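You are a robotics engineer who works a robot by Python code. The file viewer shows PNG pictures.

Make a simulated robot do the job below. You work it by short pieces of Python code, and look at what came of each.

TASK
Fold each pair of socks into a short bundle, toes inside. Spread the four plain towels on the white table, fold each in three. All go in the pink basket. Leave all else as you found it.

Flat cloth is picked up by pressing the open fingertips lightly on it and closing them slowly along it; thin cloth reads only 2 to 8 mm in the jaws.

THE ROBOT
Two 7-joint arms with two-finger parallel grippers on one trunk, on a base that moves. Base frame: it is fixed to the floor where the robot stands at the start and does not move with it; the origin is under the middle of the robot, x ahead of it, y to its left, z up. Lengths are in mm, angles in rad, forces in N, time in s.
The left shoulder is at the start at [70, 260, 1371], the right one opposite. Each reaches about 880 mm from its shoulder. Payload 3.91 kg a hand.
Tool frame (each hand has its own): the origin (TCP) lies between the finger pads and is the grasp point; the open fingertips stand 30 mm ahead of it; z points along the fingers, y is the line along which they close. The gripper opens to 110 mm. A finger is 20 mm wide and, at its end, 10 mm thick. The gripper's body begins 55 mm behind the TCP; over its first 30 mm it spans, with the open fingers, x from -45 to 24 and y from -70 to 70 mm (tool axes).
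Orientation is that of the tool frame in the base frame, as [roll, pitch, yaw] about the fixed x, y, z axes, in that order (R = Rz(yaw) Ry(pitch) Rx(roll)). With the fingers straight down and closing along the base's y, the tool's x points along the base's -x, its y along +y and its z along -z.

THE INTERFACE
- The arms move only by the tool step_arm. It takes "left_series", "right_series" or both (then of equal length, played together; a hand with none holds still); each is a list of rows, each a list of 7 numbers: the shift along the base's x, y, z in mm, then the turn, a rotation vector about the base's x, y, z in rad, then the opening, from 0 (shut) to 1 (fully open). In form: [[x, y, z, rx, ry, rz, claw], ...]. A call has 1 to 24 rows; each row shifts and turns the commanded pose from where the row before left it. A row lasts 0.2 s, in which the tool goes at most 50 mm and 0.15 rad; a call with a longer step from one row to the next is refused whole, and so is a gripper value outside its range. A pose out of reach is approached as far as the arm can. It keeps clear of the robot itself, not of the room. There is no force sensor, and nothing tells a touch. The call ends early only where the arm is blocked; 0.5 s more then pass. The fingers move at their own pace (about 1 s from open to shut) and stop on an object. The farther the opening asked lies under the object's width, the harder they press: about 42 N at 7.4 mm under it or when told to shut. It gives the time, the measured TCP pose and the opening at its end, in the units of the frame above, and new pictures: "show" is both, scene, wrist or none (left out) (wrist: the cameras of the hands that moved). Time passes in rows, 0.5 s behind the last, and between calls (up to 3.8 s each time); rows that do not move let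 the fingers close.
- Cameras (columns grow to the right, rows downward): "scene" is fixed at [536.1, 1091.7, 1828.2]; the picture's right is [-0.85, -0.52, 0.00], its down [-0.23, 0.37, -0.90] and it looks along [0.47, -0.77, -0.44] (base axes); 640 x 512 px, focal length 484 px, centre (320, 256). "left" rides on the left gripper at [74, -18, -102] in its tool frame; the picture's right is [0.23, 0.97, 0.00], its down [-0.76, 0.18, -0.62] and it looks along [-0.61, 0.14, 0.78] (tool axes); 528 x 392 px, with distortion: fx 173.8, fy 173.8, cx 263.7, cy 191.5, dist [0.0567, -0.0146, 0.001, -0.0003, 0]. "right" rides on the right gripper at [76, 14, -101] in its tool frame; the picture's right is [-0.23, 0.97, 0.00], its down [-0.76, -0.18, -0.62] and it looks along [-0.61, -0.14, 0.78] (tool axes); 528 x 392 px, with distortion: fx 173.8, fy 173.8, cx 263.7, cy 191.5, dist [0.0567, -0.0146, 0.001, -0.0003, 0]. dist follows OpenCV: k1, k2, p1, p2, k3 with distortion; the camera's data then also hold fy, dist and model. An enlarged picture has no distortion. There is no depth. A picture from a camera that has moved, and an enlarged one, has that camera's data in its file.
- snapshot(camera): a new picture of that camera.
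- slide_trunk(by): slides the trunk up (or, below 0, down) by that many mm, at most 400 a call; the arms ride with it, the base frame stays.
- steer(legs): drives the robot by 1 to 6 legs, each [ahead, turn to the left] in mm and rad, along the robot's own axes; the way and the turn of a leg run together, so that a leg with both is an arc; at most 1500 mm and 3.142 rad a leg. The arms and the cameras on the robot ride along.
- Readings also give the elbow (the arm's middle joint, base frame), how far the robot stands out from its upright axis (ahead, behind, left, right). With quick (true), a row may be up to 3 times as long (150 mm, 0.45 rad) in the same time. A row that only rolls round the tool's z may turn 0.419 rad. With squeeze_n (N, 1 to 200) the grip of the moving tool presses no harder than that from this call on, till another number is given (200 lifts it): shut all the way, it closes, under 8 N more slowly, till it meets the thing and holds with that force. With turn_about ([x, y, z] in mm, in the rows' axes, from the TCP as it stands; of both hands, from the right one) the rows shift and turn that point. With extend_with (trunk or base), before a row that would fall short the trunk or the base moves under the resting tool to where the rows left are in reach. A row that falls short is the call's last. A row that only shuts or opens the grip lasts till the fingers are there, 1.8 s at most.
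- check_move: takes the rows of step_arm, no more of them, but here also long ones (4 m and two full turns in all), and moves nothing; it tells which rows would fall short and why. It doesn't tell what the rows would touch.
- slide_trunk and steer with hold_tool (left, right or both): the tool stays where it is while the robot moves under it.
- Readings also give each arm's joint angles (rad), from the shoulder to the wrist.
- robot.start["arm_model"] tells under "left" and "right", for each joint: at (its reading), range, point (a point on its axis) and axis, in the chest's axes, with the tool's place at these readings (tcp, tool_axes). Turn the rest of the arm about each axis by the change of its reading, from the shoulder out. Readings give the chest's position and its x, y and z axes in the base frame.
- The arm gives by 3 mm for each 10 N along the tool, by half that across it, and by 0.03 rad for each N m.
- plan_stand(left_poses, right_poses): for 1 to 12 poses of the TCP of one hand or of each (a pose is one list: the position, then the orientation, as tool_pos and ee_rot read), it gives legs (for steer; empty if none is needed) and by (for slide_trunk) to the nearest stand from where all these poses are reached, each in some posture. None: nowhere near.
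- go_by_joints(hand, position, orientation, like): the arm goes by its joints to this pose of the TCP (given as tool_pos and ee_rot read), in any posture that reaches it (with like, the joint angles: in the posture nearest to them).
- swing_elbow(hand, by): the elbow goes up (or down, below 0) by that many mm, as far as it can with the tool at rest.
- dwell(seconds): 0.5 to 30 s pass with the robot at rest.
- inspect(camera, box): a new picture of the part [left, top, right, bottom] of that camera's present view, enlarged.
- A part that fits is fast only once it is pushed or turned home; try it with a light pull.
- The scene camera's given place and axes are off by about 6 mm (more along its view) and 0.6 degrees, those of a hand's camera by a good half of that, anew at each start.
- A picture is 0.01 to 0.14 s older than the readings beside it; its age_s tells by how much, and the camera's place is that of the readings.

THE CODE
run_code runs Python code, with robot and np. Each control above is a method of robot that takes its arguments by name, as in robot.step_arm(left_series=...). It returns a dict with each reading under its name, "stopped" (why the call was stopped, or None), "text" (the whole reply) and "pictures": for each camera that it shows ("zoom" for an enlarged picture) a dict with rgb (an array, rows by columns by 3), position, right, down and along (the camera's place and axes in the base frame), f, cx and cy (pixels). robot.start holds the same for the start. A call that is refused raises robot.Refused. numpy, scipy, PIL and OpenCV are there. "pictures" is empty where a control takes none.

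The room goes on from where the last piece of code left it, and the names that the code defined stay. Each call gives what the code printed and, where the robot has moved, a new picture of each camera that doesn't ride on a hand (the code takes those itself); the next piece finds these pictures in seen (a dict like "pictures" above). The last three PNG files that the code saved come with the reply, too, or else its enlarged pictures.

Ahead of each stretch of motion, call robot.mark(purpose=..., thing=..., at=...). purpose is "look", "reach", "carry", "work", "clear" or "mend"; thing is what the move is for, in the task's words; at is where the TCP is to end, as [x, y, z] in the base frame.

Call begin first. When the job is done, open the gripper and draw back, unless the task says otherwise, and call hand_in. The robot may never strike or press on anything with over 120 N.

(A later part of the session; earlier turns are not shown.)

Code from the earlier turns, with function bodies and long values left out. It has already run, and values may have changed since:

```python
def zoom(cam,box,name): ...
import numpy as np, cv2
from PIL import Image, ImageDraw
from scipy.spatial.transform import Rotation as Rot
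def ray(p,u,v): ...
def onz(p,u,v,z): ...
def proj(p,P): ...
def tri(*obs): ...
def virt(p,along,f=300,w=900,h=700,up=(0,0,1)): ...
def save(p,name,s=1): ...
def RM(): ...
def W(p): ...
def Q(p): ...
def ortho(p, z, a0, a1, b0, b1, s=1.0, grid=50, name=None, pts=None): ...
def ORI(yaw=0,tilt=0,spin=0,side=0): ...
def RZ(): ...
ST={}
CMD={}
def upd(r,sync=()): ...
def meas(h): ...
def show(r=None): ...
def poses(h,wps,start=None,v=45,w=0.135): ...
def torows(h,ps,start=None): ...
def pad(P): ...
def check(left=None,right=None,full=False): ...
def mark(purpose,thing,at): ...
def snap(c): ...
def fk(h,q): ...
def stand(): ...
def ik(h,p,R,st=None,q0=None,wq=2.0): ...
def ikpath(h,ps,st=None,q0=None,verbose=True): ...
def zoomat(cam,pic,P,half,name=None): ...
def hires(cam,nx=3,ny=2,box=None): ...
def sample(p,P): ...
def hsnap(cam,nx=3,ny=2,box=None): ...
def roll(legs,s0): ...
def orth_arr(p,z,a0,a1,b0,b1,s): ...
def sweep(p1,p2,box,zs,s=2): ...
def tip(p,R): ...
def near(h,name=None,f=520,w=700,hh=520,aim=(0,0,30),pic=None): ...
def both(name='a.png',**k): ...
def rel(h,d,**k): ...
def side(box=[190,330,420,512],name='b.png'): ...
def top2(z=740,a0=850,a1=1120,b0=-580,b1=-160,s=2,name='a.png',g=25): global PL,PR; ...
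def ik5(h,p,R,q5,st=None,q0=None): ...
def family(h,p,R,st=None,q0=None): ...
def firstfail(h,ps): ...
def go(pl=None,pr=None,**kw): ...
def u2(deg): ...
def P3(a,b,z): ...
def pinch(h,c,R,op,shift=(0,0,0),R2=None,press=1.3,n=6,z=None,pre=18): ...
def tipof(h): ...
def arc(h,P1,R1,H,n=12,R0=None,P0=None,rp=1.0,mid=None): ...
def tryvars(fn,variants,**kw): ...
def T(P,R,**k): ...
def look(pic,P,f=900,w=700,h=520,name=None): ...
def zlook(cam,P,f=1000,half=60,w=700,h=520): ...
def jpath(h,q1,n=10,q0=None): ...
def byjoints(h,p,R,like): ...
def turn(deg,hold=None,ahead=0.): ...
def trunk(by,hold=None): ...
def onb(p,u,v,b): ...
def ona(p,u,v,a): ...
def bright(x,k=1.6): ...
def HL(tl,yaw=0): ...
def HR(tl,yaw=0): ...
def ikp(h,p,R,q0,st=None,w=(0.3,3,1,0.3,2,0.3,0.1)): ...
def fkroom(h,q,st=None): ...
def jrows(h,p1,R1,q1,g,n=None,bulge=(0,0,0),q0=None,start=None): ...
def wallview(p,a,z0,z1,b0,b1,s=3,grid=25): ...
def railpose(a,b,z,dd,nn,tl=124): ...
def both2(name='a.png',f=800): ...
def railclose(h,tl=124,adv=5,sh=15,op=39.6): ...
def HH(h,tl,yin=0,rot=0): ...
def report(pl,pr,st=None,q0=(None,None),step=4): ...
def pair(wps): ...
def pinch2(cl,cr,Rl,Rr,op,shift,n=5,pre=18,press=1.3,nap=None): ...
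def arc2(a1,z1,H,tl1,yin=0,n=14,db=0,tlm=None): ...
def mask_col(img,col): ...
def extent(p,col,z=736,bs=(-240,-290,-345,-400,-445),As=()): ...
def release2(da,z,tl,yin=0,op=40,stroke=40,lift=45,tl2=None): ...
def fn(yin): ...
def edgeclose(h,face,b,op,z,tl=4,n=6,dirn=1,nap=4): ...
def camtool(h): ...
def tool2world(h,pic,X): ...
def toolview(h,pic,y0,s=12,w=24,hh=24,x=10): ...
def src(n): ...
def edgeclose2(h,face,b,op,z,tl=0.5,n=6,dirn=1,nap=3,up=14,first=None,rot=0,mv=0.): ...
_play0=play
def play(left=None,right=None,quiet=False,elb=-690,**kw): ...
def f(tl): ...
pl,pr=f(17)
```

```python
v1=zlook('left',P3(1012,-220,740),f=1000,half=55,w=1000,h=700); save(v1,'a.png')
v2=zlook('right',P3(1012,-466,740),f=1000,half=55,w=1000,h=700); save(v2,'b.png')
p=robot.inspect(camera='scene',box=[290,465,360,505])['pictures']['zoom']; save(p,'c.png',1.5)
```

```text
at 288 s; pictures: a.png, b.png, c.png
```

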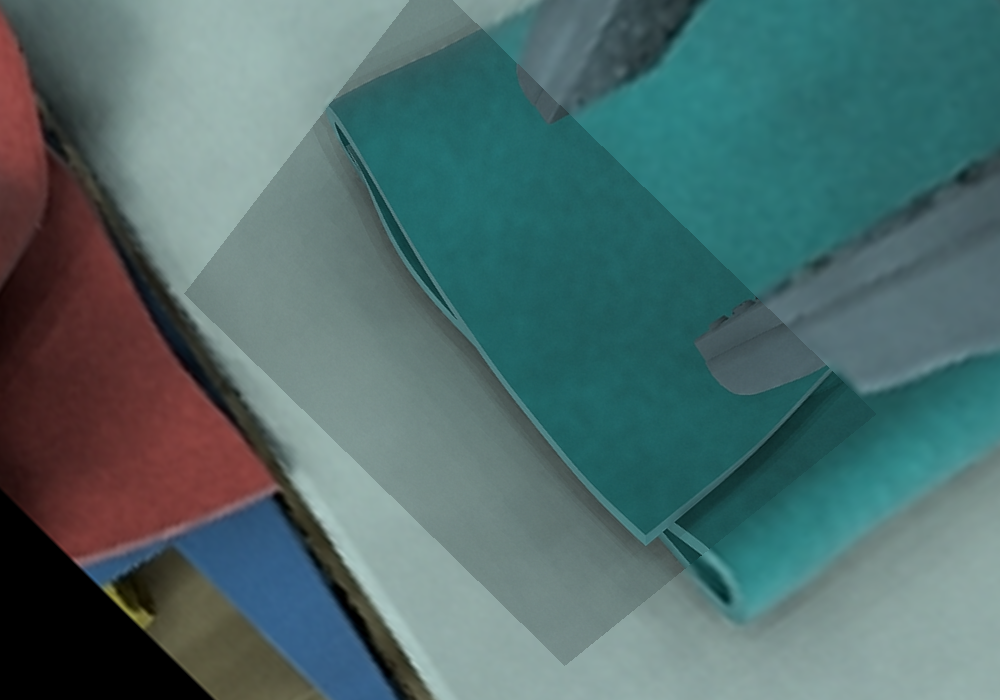

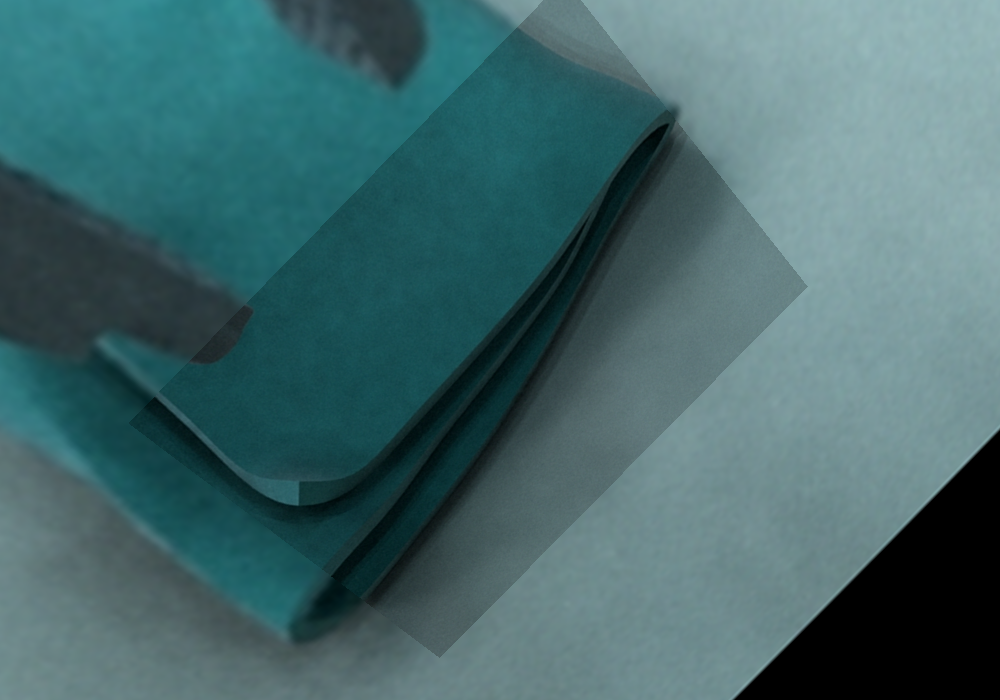

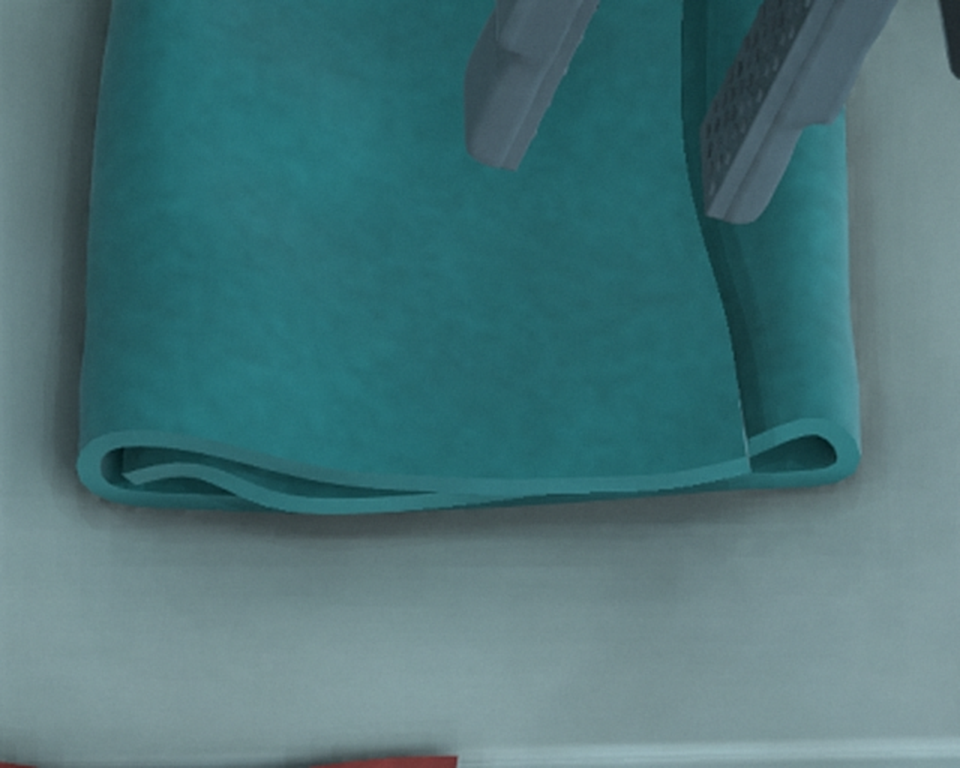

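```python
print(ST["left joints allow a turn about the tool's z of"], [j['range'] for j in robot.start['arm_model']['left']['joints']] if 'joints' in robot.start['arm_model']['left'] else robot.start['arm_model']['left'])
st0=stand()
for zc in (1245,1300,1350):
    st=(st0[0],st0[1],st0[2],zc)
    pl=poses('left',[T([1012,-236,790],HH('left',8,0,-90),n=12),T([1012,-236,738],HH('left',8,0,-90),n=2),T([1012,-258,738],HH('left',16,0,-90),n=3),T([1012,-300,960],HH('left',25,0,-60),n=6),T([1100,-100,1060],HH('left',45,0,-20),n=6),T([1270,325,1040],HH('left',50,0,0),n=10),T([1270,325,940],HH('left',45,0,0),n=3),T([1180,325,880],HH('left',30,0,0),n=4),T([1105,325,752],HH('left',5,0,0),n=6)])
    o=ikpath('left',pl,st,None,verbose=False)
    print(zc)
    for i in (11,13,16,22,28,38,41,45,51): print('  ',i,o[i][0].round(2),round(o[i][1],1),o[i][2].round())
```

```text
[2.094, -0.175] {'at': [0.24155, 0.01449, 0.07086, 1.50186, -0.01745, -1.74376, -0.0555], 'range': [[-1.15192, 2.96706], [-0.40143, 2.56563], [-2.56563, 2.56563], [0.03491, 2.51327], [-1.46608, 1.46608], [-2.00713, 2.00713], [-3.00197, 3.00197]], 'point': [[69.8, 187.7, 0.1], [69.8, 260.0, 0.1], [97.0, 261.7, -110.1], [190.4, 267.7, -359.8], [423.7, 284.7, -350.4], [500.0, 288.9, -337.0], [500.0, 288.9, -392.0]], 'axis': [[0.0, -1.0, -0.0001], [0.9709, 0.0, 0.2394], [-0.2394, -0.0145, 0.9708], [0.0722, -0.9974, 0.0029], [-0.1721, -0.0096, 0.985], [0.055, -0.9985, -0.0001], [-0.0003, -0.0001, 1.0]], 'slides': [False, False, False, False, False, False, False], 'tcp': [500.1, 288.9, -527.0], 'tool_axes': [[-1.0, 0.0004, -0.0003], [0.0004, 1.0, 0.0001], [0.0003, 0.0001, -1.0]]}
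1245
   11 [ 0.17 -0.17 -0.18  1.85 -0.   -1.98 -2.92] 12.3 [ 720. -157.  884.]
   13 [ 0.16 -0.17 -0.17  1.73 -0.   -1.88 -2.94] 0.0 [ 714. -154.  882.]
   16 [ 0.14 -0.33  0.07  1.72 -0.19 -1.85 -2.97] 0.0 [ 707. -205.  894.]
   22 [ 0.17 -0.36 -0.23  2.24  0.   -1.98 -2.36] 47.9 [ 715. -224.  903.]
   28 [ 0.78  0.66 -0.95  2.41  1.44 -1.98 -2.09] 20.3 [ 863.  125. 1035.]
   38 [ 1.1   0.36  0.98  1.03  0.02 -1.44 -2.6 ] 0.0 [ 945.   68. 1104.]
   41 [ 1.01  0.38  1.01  0.84  0.01 -1.27 -2.62] 0.0 [ 927.   77. 1079.]
   45 [ 0.82  0.38  0.89  1.04  0.07 -1.51 -2.58] 0.0 [ 892.   75. 1025.]
   51 [ 0.75  0.51  0.59  0.62  0.14 -1.43 -2.46] 0.0 [ 866.  113. 1026.]
1300
   11 [ 0.18 -0.32  0.15  1.69 -0.66 -1.9  -2.59] 0.0 [ 719. -201.  951.]
   13 [ 0.16 -0.23  0.07  1.54 -0.65 -1.73 -2.52] 0.0 [ 716. -168.  941.]
   16 [ 0.16 -0.33  0.24  1.53 -0.68 -1.69 -2.64] 0.0 [ 714. -200.  949.]
   22 [ 0.14 -0.36 -0.18  2.15  0.   -1.98 -2.42] 20.7 [ 705. -223.  955.]
   28 [ 0.58  0.53 -0.72  2.32  1.44 -1.98 -2.34] 3.4 [ 832.   88. 1032.]
   38 [ 1.11  0.32  1.09  0.95  0.29 -1.33 -2.96] 0.0 [ 948.   58. 1157.]
   41 [ 1.05  0.39  1.16  0.67  0.22 -1.11 -2.95] 0.0 [ 929.   81. 1141.]
   45 [ 0.86  0.36  0.97  0.87  0.38 -1.33 -2.95] 0.0 [ 901.   69. 1088.]
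   51 [ 0.85  0.59  0.53  0.18  0.01 -1.1  -2.34] 5.5 [ 876.  137. 1120.]
1350
   11 [ 0.2  -0.26  0.19  1.5  -0.99 -1.76 -2.29] 0.0 [ 730. -178.  997.]
   13 [ 0.21 -0.11 -0.03  1.33 -0.87 -1.52 -2.21] 0.0 [ 735. -126.  989.]
   16 [ 0.21 -0.17  0.12  1.29 -0.95 -1.46 -2.27] 0.0 [ 734. -146.  991.]
   22 [ 0.11 -0.37 -0.12  2.06 -0.03 -1.95 -2.47] 0.0 [ 696. -226. 1005.]
   28 [ 0.33 -0.32  0.33  2.26  0.27 -1.86 -2.51] 0.0 [ 770. -196. 1017.]
   38 [ 1.07  0.33  1.18  0.87  0.19 -1.23 -2.95] 0.0 [ 939.   61. 1192.]
   41 [ 1.02  0.47  1.22  0.41  0.11 -0.92 -2.91] 0.0 [ 910.  111. 1191.]
   45 [ 0.85  0.39  1.07  0.7   0.3  -1.17 -2.94] 0.0 [ 895.   80. 1138.]
   51 [ 0.78  0.56  0.57  0.18  0.   -0.97 -2.34] 25.6 [ 866.  129. 1147.]
at 288 s; pictures: none, as the robot has not moved
```

```python
def OR2(xaz,fwd=0,lat=0):
    """tool x toward azimuth xaz; fingers lean by fwd toward +a and by lat toward +b"""
    f=np.array([np.tan(np.radians(fwd)),np.tan(np.radians(lat)),-1.]) if abs(fwd)<89 else None
    f/=np.linalg.norm(f); x=u2(xaz); x=x-f*(x@f); x/=np.linalg.norm(x)
    return Rot.from_matrix(np.stack([x,np.cross(f,x),f],1))
def trace(h,wps,zc=None,q0=None,start=None,st=None):
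    st0=st or stand(); st=(st0[0],st0[1],st0[2],zc or st0[3])
    pl=poses(h,wps,start=start); o=ikpath(h,pl,st,q0,verbose=False); k=-1; 
    for w in wps:
        k0=k+1; k+=w['n']; seg=o[k0:k+1]
        print('  ',np.round(pl[k][0]+pl[k][1].apply([0,0,30])),o[k][0].round(2),'err %.1f'%max(x[1] for x in seg),o[k][2].round(),'CAM' if any(x[0][5]<-1.76 and abs(x[0][6])<0.75 for x in seg) else '')
    return o[-1][0],pl[-1]
for zc in (1330,):
    print(zc)
    s=[CMD['left'][0]+[0,0,zc-1245],CMD['left'][1],0.3]
    q,e=trace('left',[T([1012,-236,790],OR2(180,12,-8),n=12),T([1012,-236,738],OR2(180,0,-8),n=2),T([1012,-258,738],OR2(180,0,-16),n=3),T([1012,-280,800],OR2(180,12,-14),n=3),T([1030,-320,930],OR2(185,35,-10),n=6),T([1120,-220,1050],OR2(205,55,0),n=6),T([1230,50,1060],OR2(245,50,0),n=8),T([1275,325,1055],OR2(270,45,0),n=8)],zc,start=s)
    e=[e[0]-[0,0,75],e[1],e[2]]
    q,e=trace('left',[T([1275,325,945],OR2(270,42,0),n=2),T([1180,325,880],OR2(270,30,0),n=4),T([1105,325,752],OR2(270,5,0),n=6)],zc-75,q0=q,start=e)
```

```text
1330
   [1012. -236.  790.] [ 0.05 -0.07 -0.34  1.76  0.27 -1.59  0.09] err 0.0 [ 673. -123.  955.] CAM
   [1012. -236.  738.] [ 0.14 -0.16 -0.2   1.48  0.22 -1.62  0.  ] err 0.0 [ 707. -151.  965.] 
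   [1012. -258.  738.] [ 0.13 -0.28 -0.    1.47  0.17 -1.59 -0.12] err 0.0 [ 703. -189.  973.] 
   [1012. -280.  800.] [ 0.03 -0.19 -0.28  1.75  0.24 -1.57  0.06] err 0.0 [ 668. -165.  961.] 
   [1030. -320.  930.] [ 0.46  0.26 -1.14  2.06  0.32 -1.64  1.05] err 0.0 [ 805.  -17. 1002.] 
   [1120. -220. 1050.] [ 0.85  0.53 -1.32  2.19  0.22 -1.66  1.82] err 0.0 [ 890.   79. 1112.] 
   [1230.   50. 1060.] [ 0.64 -0.15  0.5   1.81  0.49 -1.53  0.27] err 0.1 [ 872. -129. 1044.] 
   [1275.  325. 1055.] [ 1.11  0.37  0.99  0.83  0.32 -1.29  0.23] err 0.0 [ 944.   72. 1193.] 
   [1275.  325.  945.] [ 1.1   0.39  0.99  0.71  0.31 -1.22  0.25] err 0.0 [ 938.   82. 1116.] 
   [1180.  325.  880.] [ 0.86  0.36  0.88  0.98  0.43 -1.46  0.22] err 0.0 [ 903.   70. 1046.] 
   [1105.  325.  752.] [ 0.83  0.5   0.62  0.48  0.41 -1.32  0.41] err 0.0 [ 883.  111. 1055.]
at 288 s; pictures: none, as the robot has not moved
```

```python
mark('reach','folded teal towel',[1012,-232,770])
trunk(95)
def f(t0,zz):
    return poses('left',[T([1005,-236,zz],OR2(135,t0,-4),g=0.5,n=7),T([1012,-236.5,765],OR2(180,4,-8),g=63/110,n=7)]),None
tryvars(f,[(22,840),(26,830),(30,820)])
v=near('left','a.png',f=450,w=900,hh=700)
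p=hsnap('left'); Image.fromarray(ortho(p,738,900,1130,-340,-150,3,25)).save('b.png')
```

```text
left pos [ 981.8 -235.4  934.7] err [0. 0. 0.] rerr 0.000 open 34.9 elbow [695. -82. 967.] q [0.112, 0.044, -0.487, 2.1, -0.225, -1.89, -0.876]
right pos [ 981.3 -444.3  934.2] err [0. 0. 0.] rerr 0.000 open 34.6 elbow [ 702. -613.  969.] q [0.141, 0.068, -0.567, 2.082, -0.147, -1.883, -0.871]
t 290.0 base [ 554. -346.] hd -0.6 chest z 1339.9 out [460.0, 280.0, 330.0, 340.0]
variant (22, 840)
left pos [1009.5 -231.9  794.8] err [-0.4  0.4  0.2] rerr 0.011 open 63.0 elbow [ 693. -146.  972.] q [0.101, -0.147, -0.229, 1.581, 0.236, -1.613, 0.016]
right pos [ 981.4 -444.4  934.7] err [ 0.1 -0.1  0.5] rerr 0.001 open 34.6 elbow [ 702. -613.  969.] q [0.141, 0.066, -0.565, 2.084, -0.147, -1.883, -0.871]
t 293.3 base [ 554. -346.] hd -0.6 chest z 1339.9 out [500.0, 280.0, 320.0, 340.0]
Traceback (most recent call last):
  File "code131", line 7, in <module>
    p=hsnap('left'); Image.fromarray(ortho(p,738,900,1130,-340,-150,3,25)).save('b.png')
                     ~~~~~~~~~~~~~~~^^^^^^^^^^^^^^^^^^^^^^^^^^^^^^^^^^^^^^
TypeError: a bytes-like object is required, not 'Image'
at 293 s; pictures: scene, a.png
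```

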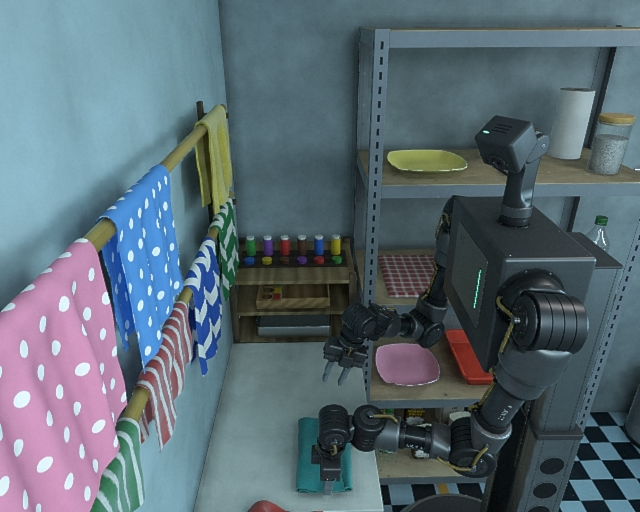

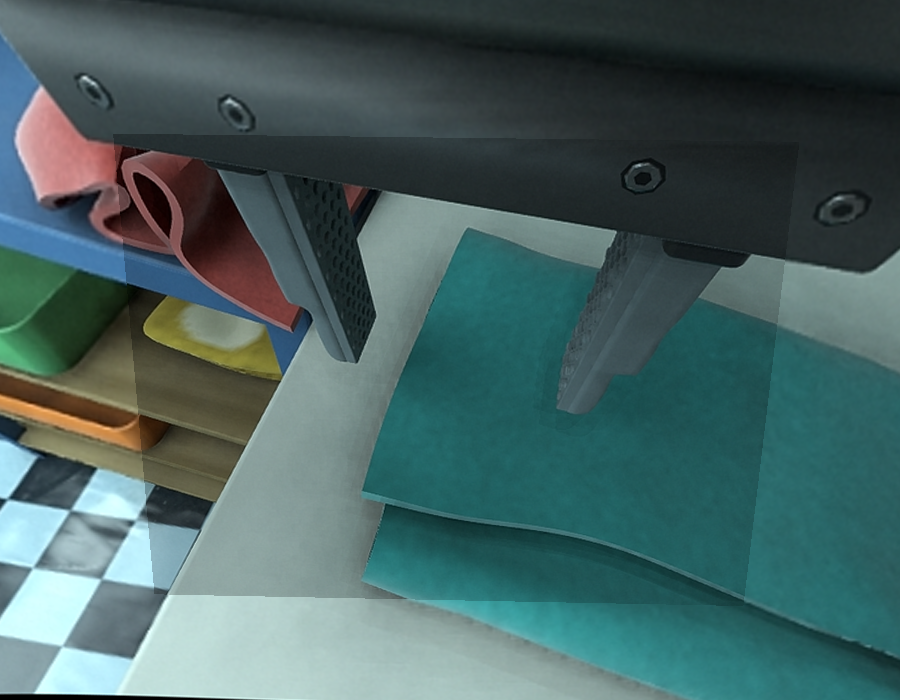

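```python
def stackclose(h,a,bi,op=63,zi=739.5,d=8.3,n=7,xaz=180,of=14):
    w=[]
    def P(o,z=zi):
        tl=np.degrees(np.arcsin(min(d/max(o,1),np.sin(np.radians(15))))); R=OR2(xaz,0,-tl); y=R.apply([0,1,0]); y*=np.sign(y[1])
        return P3(a,bi,z)+y*o/2,R
    c,R=P(op,zi+8); w.append(T(c,R,n=1,g=op/110)); c,R=P(op); w.append(T(c,R,n=2))
    for i in range(1,n+1):
        o=op*(1-i/n); c,R=P(max(of,min(op,o+0.5*op/n))); w.append(T(c,R,g=o/110,n=1))
    c,R=P(of,zi+0.5); w+=[T(c,R,n=1),dict(n=1)]
    return poses(h,w)
pl=stackclose('left',1013,-268)
go(pl)
v=near('left','a.png',f=700,w=900,hh=700)
p=robot.inspect(camera='scene',box=[285,450,365,510])['pictures']['zoom']; save(p,'c.png',1.3)
```

```text
every row is in reach
left pos [1012.9 -253.4  769. ] err [-0.1  0.1  1.8] rerr 0.008 open 8.0 elbow [ 743. -143.  984.] q [0.239, -0.164, 0.106, 1.293, -1.107, -1.478, 1.045]
right pos [ 981.  -444.3  935. ] err [-0.3  0.1  0.8] rerr 0.000 open 34.6 elbow [ 702. -613.  969.] q [0.141, 0.066, -0.565, 2.084, -0.145, -1.885, -0.871]
t 298.4 base [ 554. -346.] hd -0.6 chest z 1339.8 out [510.0, 280.0, 320.0, 340.0]
at 298 s; pictures: scene, a.png, c.png
```

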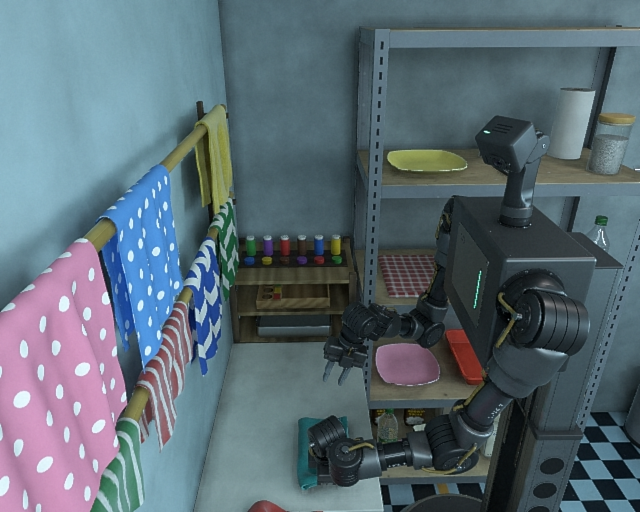

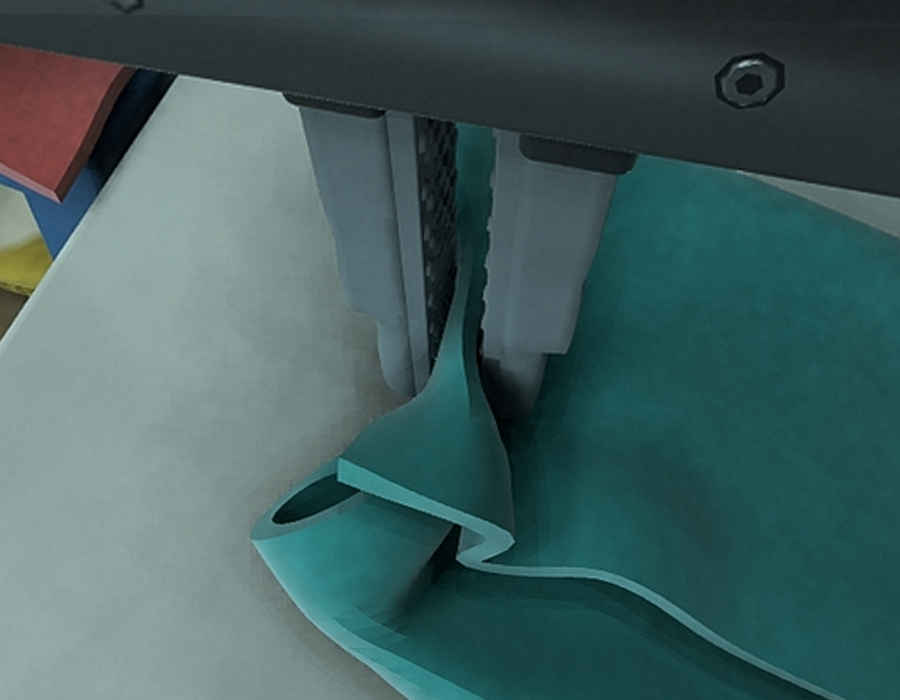

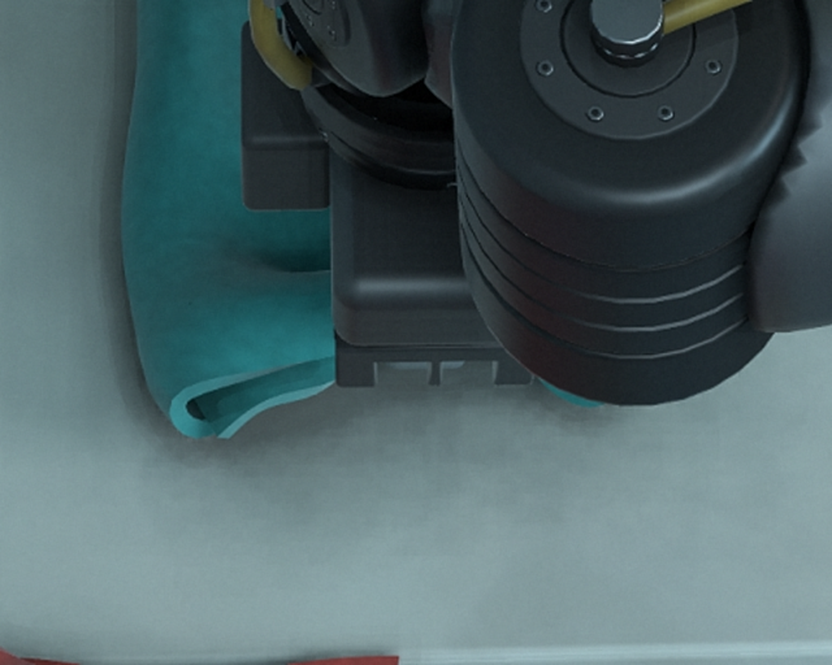

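```python
mark('carry','folded teal towel',[1100,325,782])
def f(t):
    return poses('left',[T([1013,-262,770],OR2(180,t*0.3,-14),n=2),T([1016,-272,830],OR2(180,t,-10),n=3)]),None
tryvars(f,[(14,),(20,),(26,)])
v=near('left','a.png',f=450,w=900,hh=700)
p=robot.inspect(camera='scene',box=[270,420,385,512])['pictures']['zoom']; save(p,'c.png',1.3)
v=zlook('right',P3(1013,-290,780),f=900,half=60,w=900,h=700); save(v,'b.png')
```

```text
variant (14,)
left pos [1009.1 -267.   859.7] err [ 0.3 -0.   1. ] rerr 0.007 open 7.7 elbow [ 918.   20. 1123.] q [0.922, 0.365, -1.438, 1.728, -1.218, -0.782, 2.7]
right pos [ 981.4 -444.5  934.5] err [ 0.1 -0.2  0.3] rerr 0.001 open 34.6 elbow [ 701. -614.  969.] q [0.141, 0.068, -0.567, 2.082, -0.147, -1.883, -0.871]
t 302.1 base [ 554. -346.] hd -0.6 chest z 1340.4 out [510.0, 280.0, 430.0, 340.0]
at 302 s; pictures: scene, a.png, c.png, b.png
```

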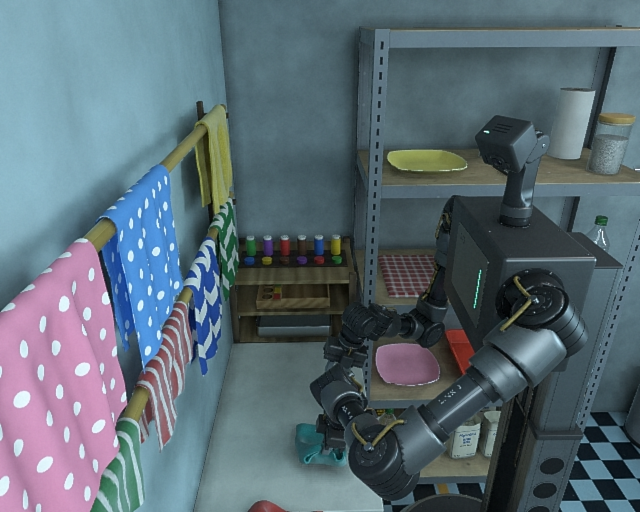

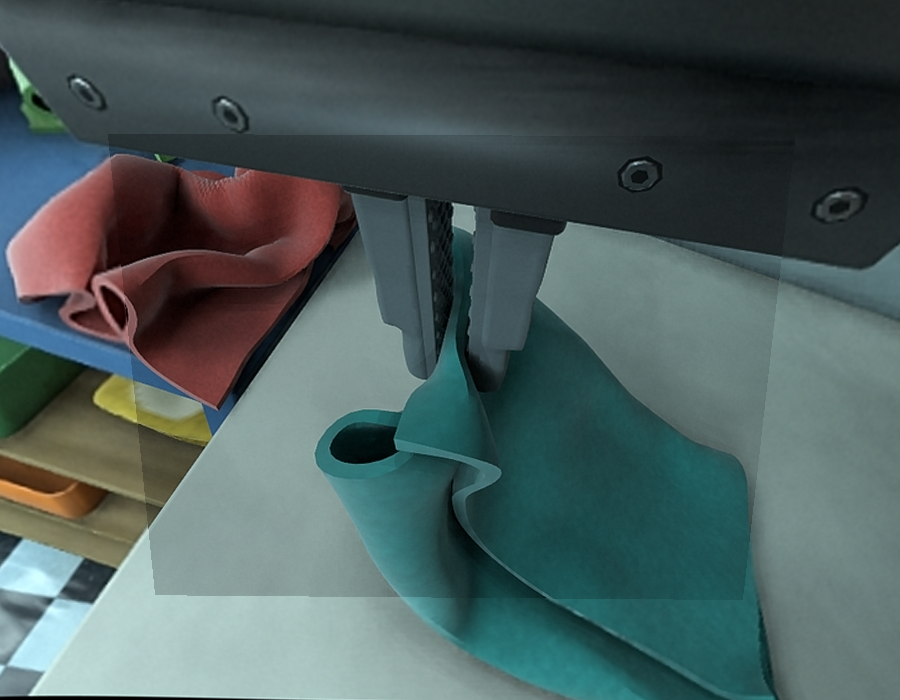

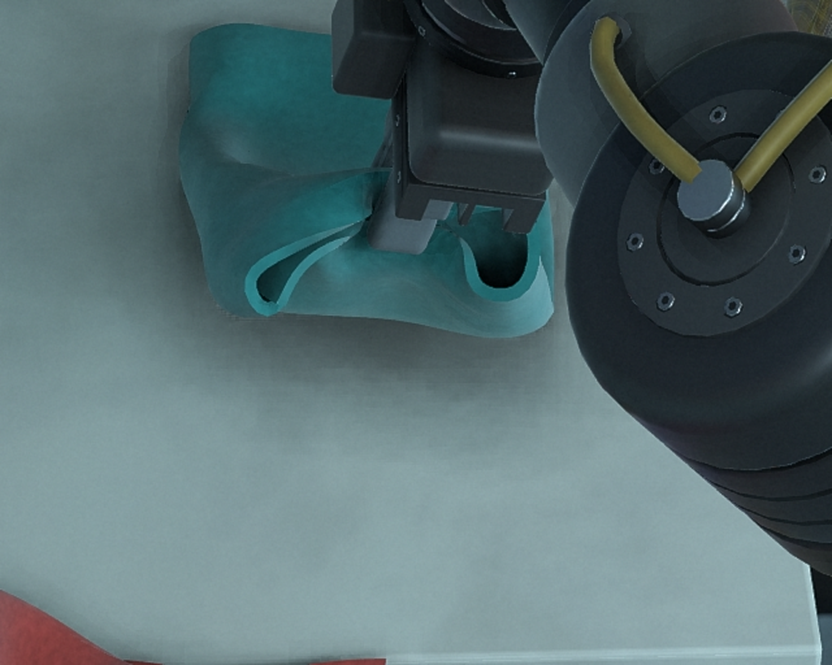

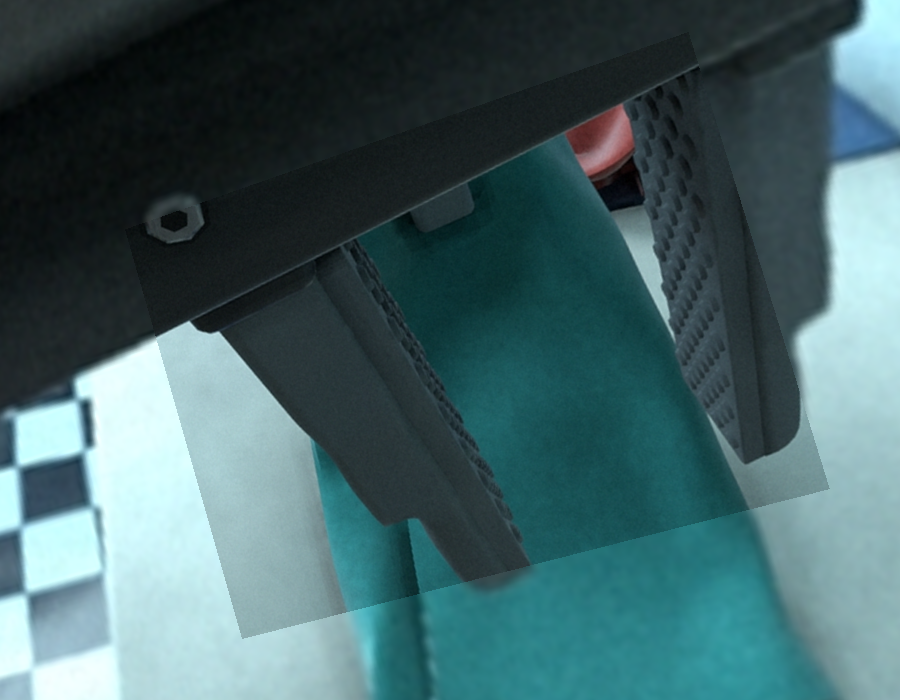

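```python
wps=[T([1045,-285,940],OR2(180,30,-8),n=5),T([1120,-200,1045],OR2(188,45,0),n=6),T([1225,60,1060],OR2(225,48,0),n=8),T([1270,325,1055],OR2(270,45,0),n=9)]
q,e=trace('left',wps)
pl=poses('left',wps)
r=check(pl[:24],None,full=True)
```

```text
[1045. -285.  940.] [ 1.04  0.35 -1.4   1.97 -1.44 -0.97  2.97] err 21.4 [ 946.   13. 1160.] 
   [1120. -200. 1045.] [ 1.17  0.56 -1.3   2.09 -1.44 -1.05  2.97] err 34.8 [ 942.   86. 1215.] 
   [1225.   60. 1060.] [ 0.82  0.94 -0.68  1.75 -0.99 -0.74  2.73] err 26.4 [ 820.  208. 1196.] 
   [1270.  325. 1055.] [ 1.14  0.92 -0.65  0.57 -0.95 -0.16  2.42] err 0.0 [ 861.  203. 1261.] 
left hand would fall short: row 4, 5, 6, 7, 8, 9, 10, 11 (row 4: joint 5, 7 at its end (1 is at the shoulder); short by 23.0 mm and 0.052 rad; another posture of the arm reaches the last pose; with extend_with the robot looks for a place from which the rows are in reach)
at 302 s; pictures: scene
```

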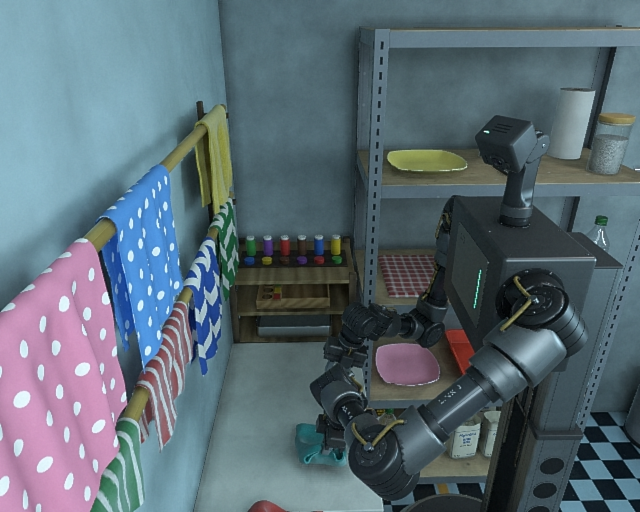

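```python
from scipy.optimize import least_squares
RNG=np.array(robot.start['arm_model']['left']['range'])
def ikfix(h,p,R,j,val,q0,st=None):
    idx=[i for i in range(7) if i!=j]
    def F(x):
        q=np.zeros(7); q[idx]=x; q[j]=val; P,M=fkroom(h,q,st)[:2]
        return np.r_[P-p,(M*R.inv()).as_rotvec()*300]
    rg=np.array(robot.start['arm_model'][h]['range'])[idx]
    x0=np.clip(np.array(q0)[idx],rg[:,0]+1e-3,rg[:,1]-1e-3)
    s=least_squares(F,x0,bounds=(rg[:,0],rg[:,1])); q=np.zeros(7); q[idx]=s.x; q[j]=val
    return q,np.linalg.norm(s.fun)
q=np.array(ST['left_joint angles']); p,R=CMD['left'][:2]
for v in np.arange(2.7,-0.8,-0.25):
    q,e=ikfix('left',p,R,6,v,q); o=ikpath('left',[[p,R,0]],None,q,verbose=False)[0]; print(q.round(2),round(e,1),o[2].round())
```

```text
[ 0.91  0.36 -1.42  1.73 -1.24 -0.79  2.7 ] 0.0 [ 918.   18. 1120.]
[ 0.61  0.29 -0.93  1.67 -1.47 -1.    2.45] 6.8 [ 878.    5. 1071.]
[ 0.45  0.21 -0.67  1.64 -1.47 -1.14  2.2 ] 18.7 [ 878.    5. 1071.]
[ 0.32  0.08 -0.42  1.63 -1.47 -1.31  1.95] 23.3 [ 715. -198.  989.]
[ 0.23 -0.07 -0.17  1.64 -1.47 -1.49  1.7 ] 19.7 [ 715. -198.  989.]
[ 0.18 -0.24  0.06  1.66 -1.47 -1.64  1.45] 8.6 [ 715. -198.  989.]
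[ 0.14 -0.29  0.11  1.72 -1.29 -1.68  1.2 ] 0.0 [ 707. -189.  984.]
[ 0.09 -0.22 -0.03  1.77 -0.91 -1.65  0.95] 0.0 [ 690. -171.  976.]
[ 0.06 -0.17 -0.16  1.8  -0.53 -1.63  0.7 ] 0.0 [ 679. -155.  971.]
[ 0.06 -0.12 -0.29  1.81 -0.14 -1.62  0.45] 0.0 [ 677. -140.  968.]
[ 0.08 -0.08 -0.43  1.81  0.26 -1.62  0.2 ] 0.0 [ 683. -128.  967.]
[ 0.12 -0.05 -0.55  1.79  0.65 -1.63 -0.05] 0.0 [ 697. -119.  969.]
[ 0.18 -0.02 -0.67  1.75  1.02 -1.65 -0.3 ] 0.0 [ 717. -115.  973.]
[ 0.26 -0.   -0.8   1.7   1.41 -1.7  -0.55] 0.0 [ 746. -110.  981.]
at 302 s; pictures: none, as the robot has not moved
```

```python
for (t1,l1,x1),(t2,l2,x2),(t3,l3,x3) in [((15,-10,175),(20,-10,175),(35,0,215)),((15,-20,175),(20,-20,180),(35,-5,220)),((10,0,170),(15,0,170),(30,0,210))]:
    wps=[T([1035,-270,940],OR2(x1,t1,l1),n=5),T([1090,-170,1045],OR2(x2,t2,l2),n=6),T([1200,80,1060],OR2(x3,t3,l3),n=8),T([1270,325,1055],OR2(270,45,0),n=9)]
    q,e=trace('left',wps)
    pl=poses('left',wps); idx=np.unique(np.round(np.linspace(0,len(pl)-1,24)).astype(int))
    print(robot.check_move(left_series=torows('left',[pl[i] for i in idx]))['text'][:300])
    e=[e[0]-[0,0,85],e[1],e[2]]
    q,e=trace('left',[T([1275,325,945],OR2(270,42,0),n=2),T([1180,325,880],OR2(270,30,0),n=4),T([1105,325,752],OR2(270,5,0),n=6)],1255,q0=q,start=e)
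    print()
```

```text
[1035. -270.  940.] [ 1.21  0.36 -1.48  1.92 -1.44 -0.58  2.97] err 2.3 [ 970.   16. 1213.] 
   [1090. -170. 1045.] [ 1.45  0.62 -1.44  2.04 -1.44 -0.38  2.88] err 2.2 [ 951.  108. 1304.] 
   [1200.   80. 1060.] [ 1.34  1.04 -1.34  1.69 -1.09 -0.45  2.78] err 0.0 [ 843.  224. 1299.] 
   [1270.  325. 1055.] [ 1.29  1.   -1.24  0.69 -0.77  0.11  2.79] err 0.0 [ 852.  216. 1286.] 
every row is in reach
   [1275.  325.  945.] [ 1.33  0.89 -1.34  0.47 -0.78  0.21  2.74] err 0.0 [ 884.  188. 1199.] 
   [1180.  325.  880.] [ 1.17  1.09 -1.31  0.84 -0.88  0.07  2.87] err 0.0 [ 820.  234. 1184.] 
   [1105.  325.  752.] [ 1.15  0.69 -2.04  0.17 -0.88  0.62  2.97] err 10.0 [ 906.  131. 1115.] 

   [1035. -270.  940.] [ 1.06  0.48 -1.31  1.96 -1.32 -0.59  2.78] err 0.0 [ 937.   61. 1178.] 
   [1090. -170. 1045.] [ 1.24  0.72 -1.17  2.03 -1.4  -0.35  2.81] err 0.0 [ 920.  140. 1253.] 
   [1200.   80. 1060.] [ 1.16  1.04 -1.06  1.65 -1.14 -0.42  2.77] err 0.0 [ 833.  225. 1269.] 
   [1270.  325. 1055.] [ 1.22  0.97 -1.01  0.64 -0.85  0.02  2.65] err 0.0 [ 855.  211. 1275.] 
every row is in reach
   [1275.  325.  945.] [ 1.31  0.86 -1.16  0.37 -0.86  0.13  2.58] err 0.1 [ 892.  180. 1197.] 
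   [1180.  325.  880.] [ 1.08  1.06 -1.08  0.8  -0.96 -0.02  2.77] err 0.0 [ 820.  231. 1171.] 
   [1105.  325.  752.] [ 1.15  0.69 -2.04  0.17 -0.88  0.62  2.97] err 10.0 [ 906.  131. 1115.] 

   [1035. -270.  940.] [ 1.39  0.22 -1.71  1.8  -1.44 -0.38  2.97] err 3.1 [ 996.  -38. 1268.] 
   [1090. -170. 1045.] [ 1.64  0.48 -1.69  1.94 -1.44 -0.24  2.86] err 2.4 [ 977.   58. 1360.] 
   [1200.   80. 1060.] [ 1.56  1.   -1.62  1.63 -1.07 -0.31  2.73] err 0.0 [ 860.  214. 1336.] 
   [1270.  325. 1055.] [ 1.37  1.02 -1.48  0.74 -0.67  0.18  2.94] err 0.0 [ 850.  219. 1298.] 
every row is in reach
   [1275.  325.  945.] [ 1.37  0.92 -1.54  0.55 -0.69  0.27  2.91] err 0.0 [ 878.  195. 1205.] 
   [1180.  325.  880.] [ 1.26  1.1  -1.51  0.88 -0.8   0.13  2.97] err 0.0 [ 820.  236. 1196.] 
   [1105.  325.  752.] [ 1.15  0.69 -2.04  0.17 -0.88  0.62  2.97] err 10.0 [ 906.  131. 1115.]
at 302 s; pictures: scene
```

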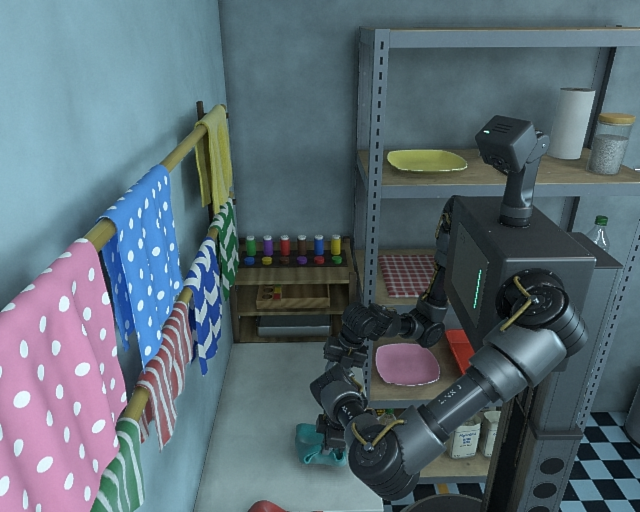

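```python
wps=[T([1035,-270,940],OR2(175,15,-20),n=5),T([1090,-170,1045],OR2(180,20,-20),n=5),T([1195,80,1060],OR2(220,35,-5),n=8),T([1255,325,1045],OR2(270,42,0),n=9)]
pl=poses('left',wps)
play(pl)
v=near('left','a.png',f=300,w=900,hh=700,aim=(0,0,80))
p=hsnap('left'); ortho(p,735,980,1345,60,460,2,25,name='b.png')
```

```text
left pos [1235.8  324.9 1068.4] err [ 0.8 -0.1  1.1] rerr 0.008 open 7.4 elbow [ 847.  217. 1277.] q [1.225, 0.991, -1.058, 0.691, -0.876, 0.003, 2.698]
right pos [ 980.9 -443.9  935. ] err [-0.4  0.5  0.8] rerr 0.001 open 34.6 elbow [ 702. -613.  969.] q [0.141, 0.068, -0.567, 2.084, -0.147, -1.883, -0.869]
t 309.7 base [ 554. -346.] hd -0.6 chest z 1340.4 out [710.0, 280.0, 720.0, 340.0]
at 311 s; pictures: scene, a.png, b.png
```

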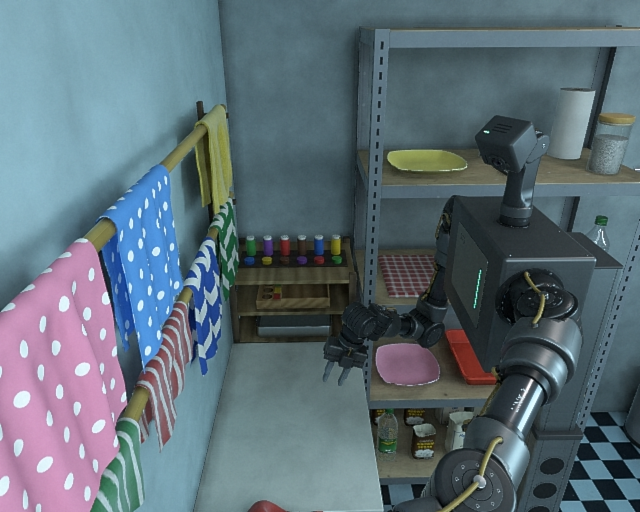

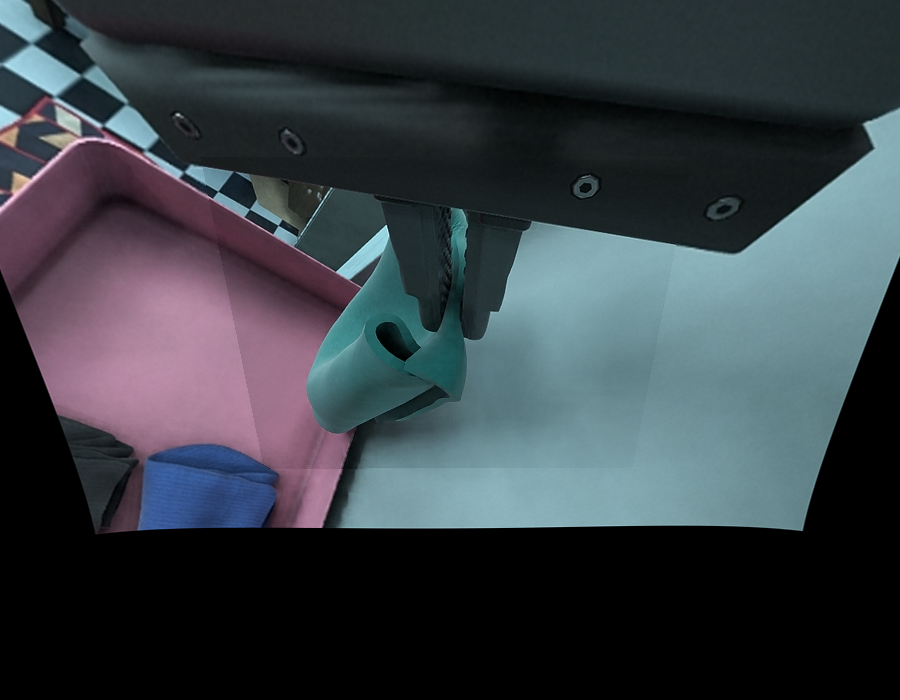

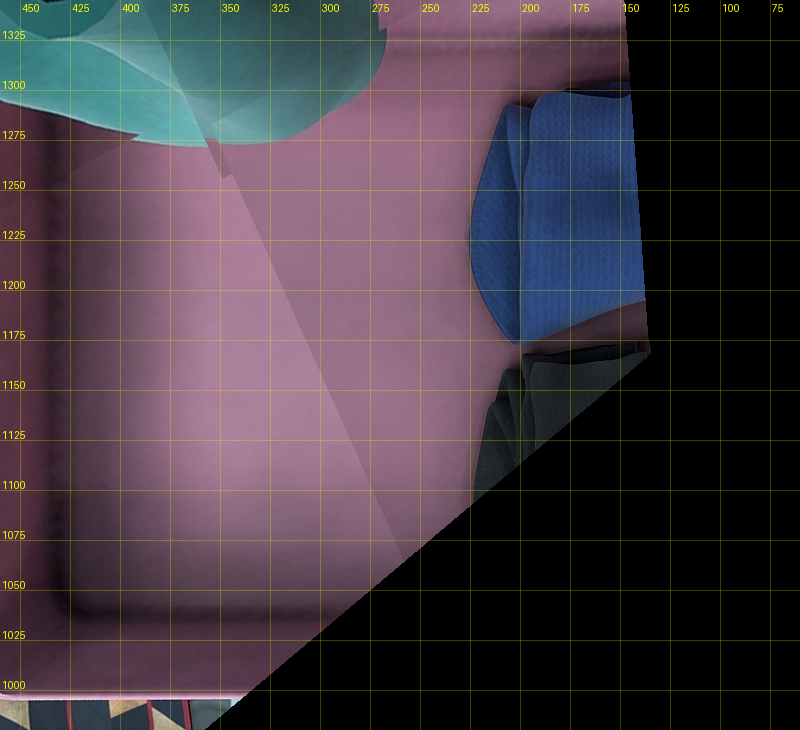

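```python
p=snap('right'); save(p,'a.png',2)
v=zlook('left',P3(1262,335,880),f=700,half=70,w=900,h=700); save(v,'b.png')
q=np.array(ST['left_joint angles']); P,R=CMD['left'][:2]
for v in np.arange(2.7,-0.3,-0.3):
    q,e=ikfix('left',P,R,6,v,q); o=ikpath('left',[[P,R,0]],None,q,verbose=False)[0]; print(q.round(2),round(e,1),o[2].round())
```

```text
[ 1.23  1.   -1.07  0.69 -0.88  0.02  2.7 ] 0.0 [ 848.  217. 1278.]
[ 1.1   0.93 -0.57  0.59 -1.   -0.24  2.4 ] 0.0 [ 855.  206. 1255.]
[ 1.    0.84 -0.05  0.56 -1.04 -0.57  2.1 ] 0.0 [ 860.  193. 1230.]
[ 0.93  0.72  0.41  0.62 -0.97 -0.91  1.8 ] 0.0 [ 868.  171. 1199.]
[ 0.91  0.6   0.7   0.73 -0.81 -1.14  1.5 ] 0.0 [ 882.  142. 1175.]
[ 0.93  0.5   0.85  0.82 -0.59 -1.28  1.2 ] 0.0 [ 897.  114. 1164.]
[ 0.95  0.43  0.92  0.89 -0.31 -1.34  0.9 ] 0.0 [ 911.   92. 1162.]
[ 0.99  0.38  0.94  0.91 -0.02 -1.36  0.6 ] 0.0 [ 923.   78. 1168.]
[ 1.04  0.36  0.96  0.89  0.28 -1.35  0.3 ] 0.0 [ 935.   70. 1183.]
[ 1.12  0.36  1.    0.83  0.56 -1.29  0.  ] 0.0 [ 946.   70. 1205.]
at 311 s; pictures: a.png, b.png
```

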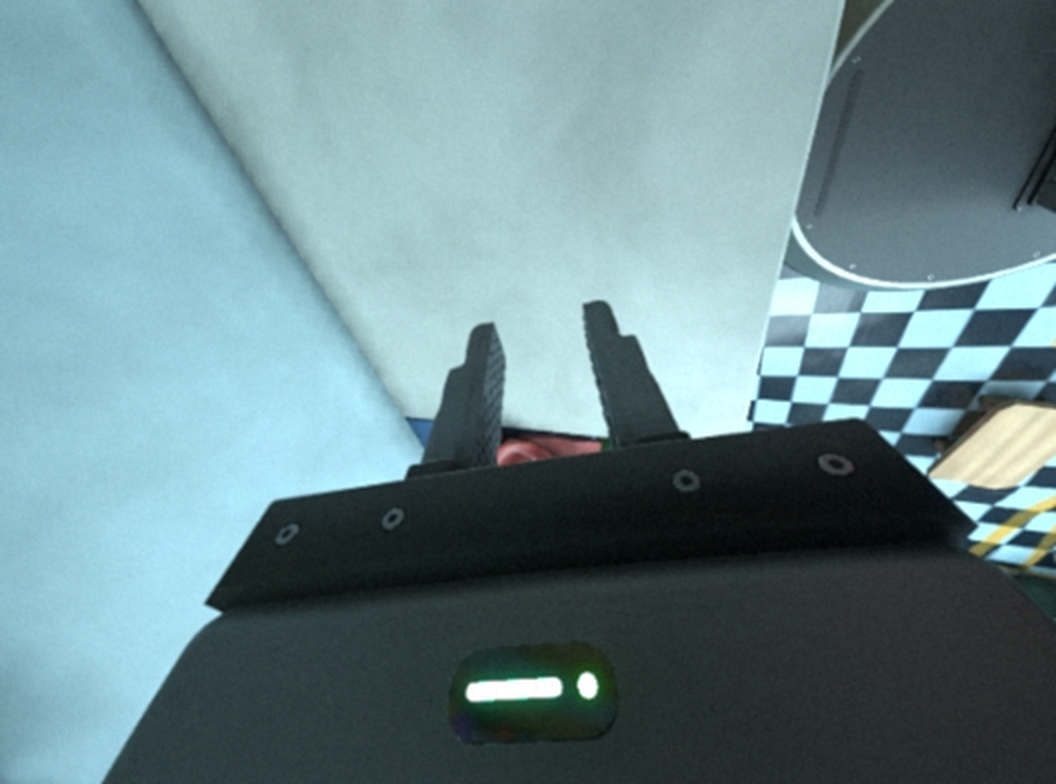

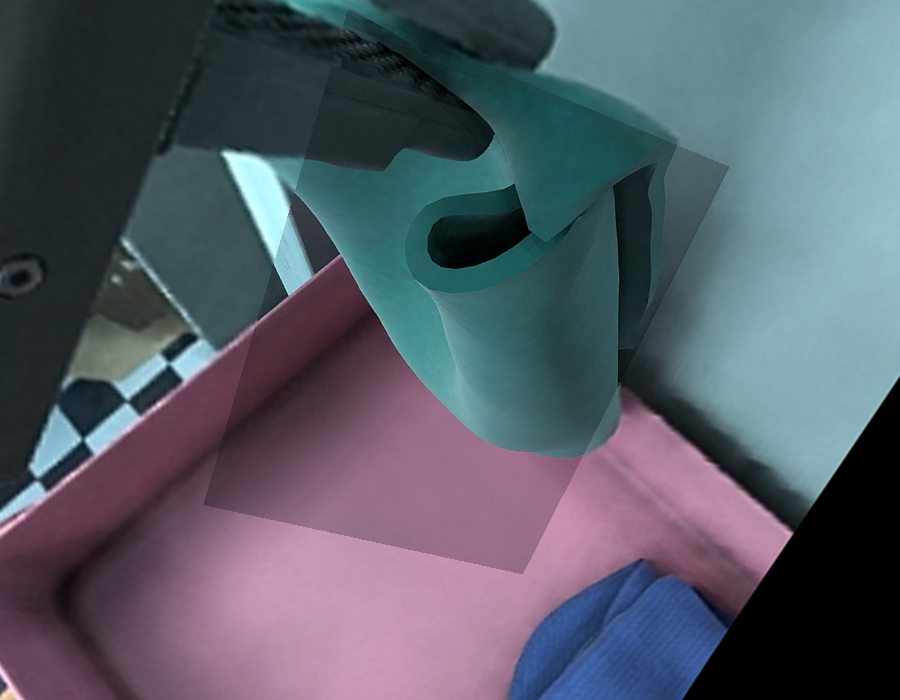

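```python
trunk(-85)
def lay(bc=322,a0=1292,zf=735,L=200,tl=42,te=6,ze=None):
    ze=ze or zf+18
    w=[T([a0,bc,zf+L+15],OR2(270,tl,0),n=3),T([a0-8,bc,zf+L-8],OR2(270,tl,0),n=2)]
    for ang,t in((68,tl),(48,tl-6),(28,tl-16),(12,(tl-16+te)/2)):
        w.append(T([a0+12-(L-4)*np.cos(np.radians(ang)),bc,zf+5+(L-10)*np.sin(np.radians(ang))],OR2(270,t,0),n=3 if ang>40 else 2))
    w.append(T([a0+12-L,bc,ze],OR2(270,te,0),n=2))
    return w
q,e=trace('left',lay())
r=check(poses('left',lay()),None)
v=zlook('left',P3(1262,335,800),f=600,half=70,w=900,h=700); save(v,'b.png')
```

```text
left pos [1235.9  324.5  984.4] err [0. 0. 0.] rerr 0.000 open 7.4 elbow [ 849.  216. 1193.] q [1.237, 0.99, -1.075, 0.679, -0.88, 0.021, 2.698]
right pos [ 980.7 -444.2  850.3] err [0. 0. 0.] rerr 0.000 open 34.6 elbow [ 702. -613.  884.] q [0.141, 0.066, -0.564, 2.084, -0.15, -1.885, -0.869]
t 313.1 base [ 554. -346.] hd -0.6 chest z 1255.1 out [710.0, 280.0, 720.0, 340.0]
   [1292.  322.  950.] [ 1.4   0.77 -1.63  0.26 -0.7   0.42  2.87] err 0.2 [ 918.  153. 1205.] 
   [1284.  322.  927.] [ 1.34  0.8  -1.53  0.32 -0.69  0.36  2.83] err 0.0 [ 906.  163. 1192.] 
   [1231.  322.  916.] [ 1.21  1.1  -1.4   0.89 -0.63  0.12  2.96] err 0.0 [ 818.  236. 1189.] 
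   [1173.  322.  881.] [ 1.08  1.19 -1.3   1.04 -0.7   0.05  2.97] err 0.0 [ 782.  254. 1182.] 
   [1131.  322.  829.] [ 1.06  1.15 -1.36  0.98 -0.8   0.06  2.96] err 0.0 [ 791.  247. 1172.] 
   [1112.  322.  780.] [ 1.1   0.98 -1.48  0.67 -0.91  0.15  2.87] err 0.0 [ 840.  211. 1151.] 
   [1104.  322.  753.] [ 1.15  0.69 -2.03  0.17 -0.88  0.62  2.97] err 6.0 [ 905.  131. 1116.] 
every row is in reach
at 314 s; pictures: scene, b.png
```

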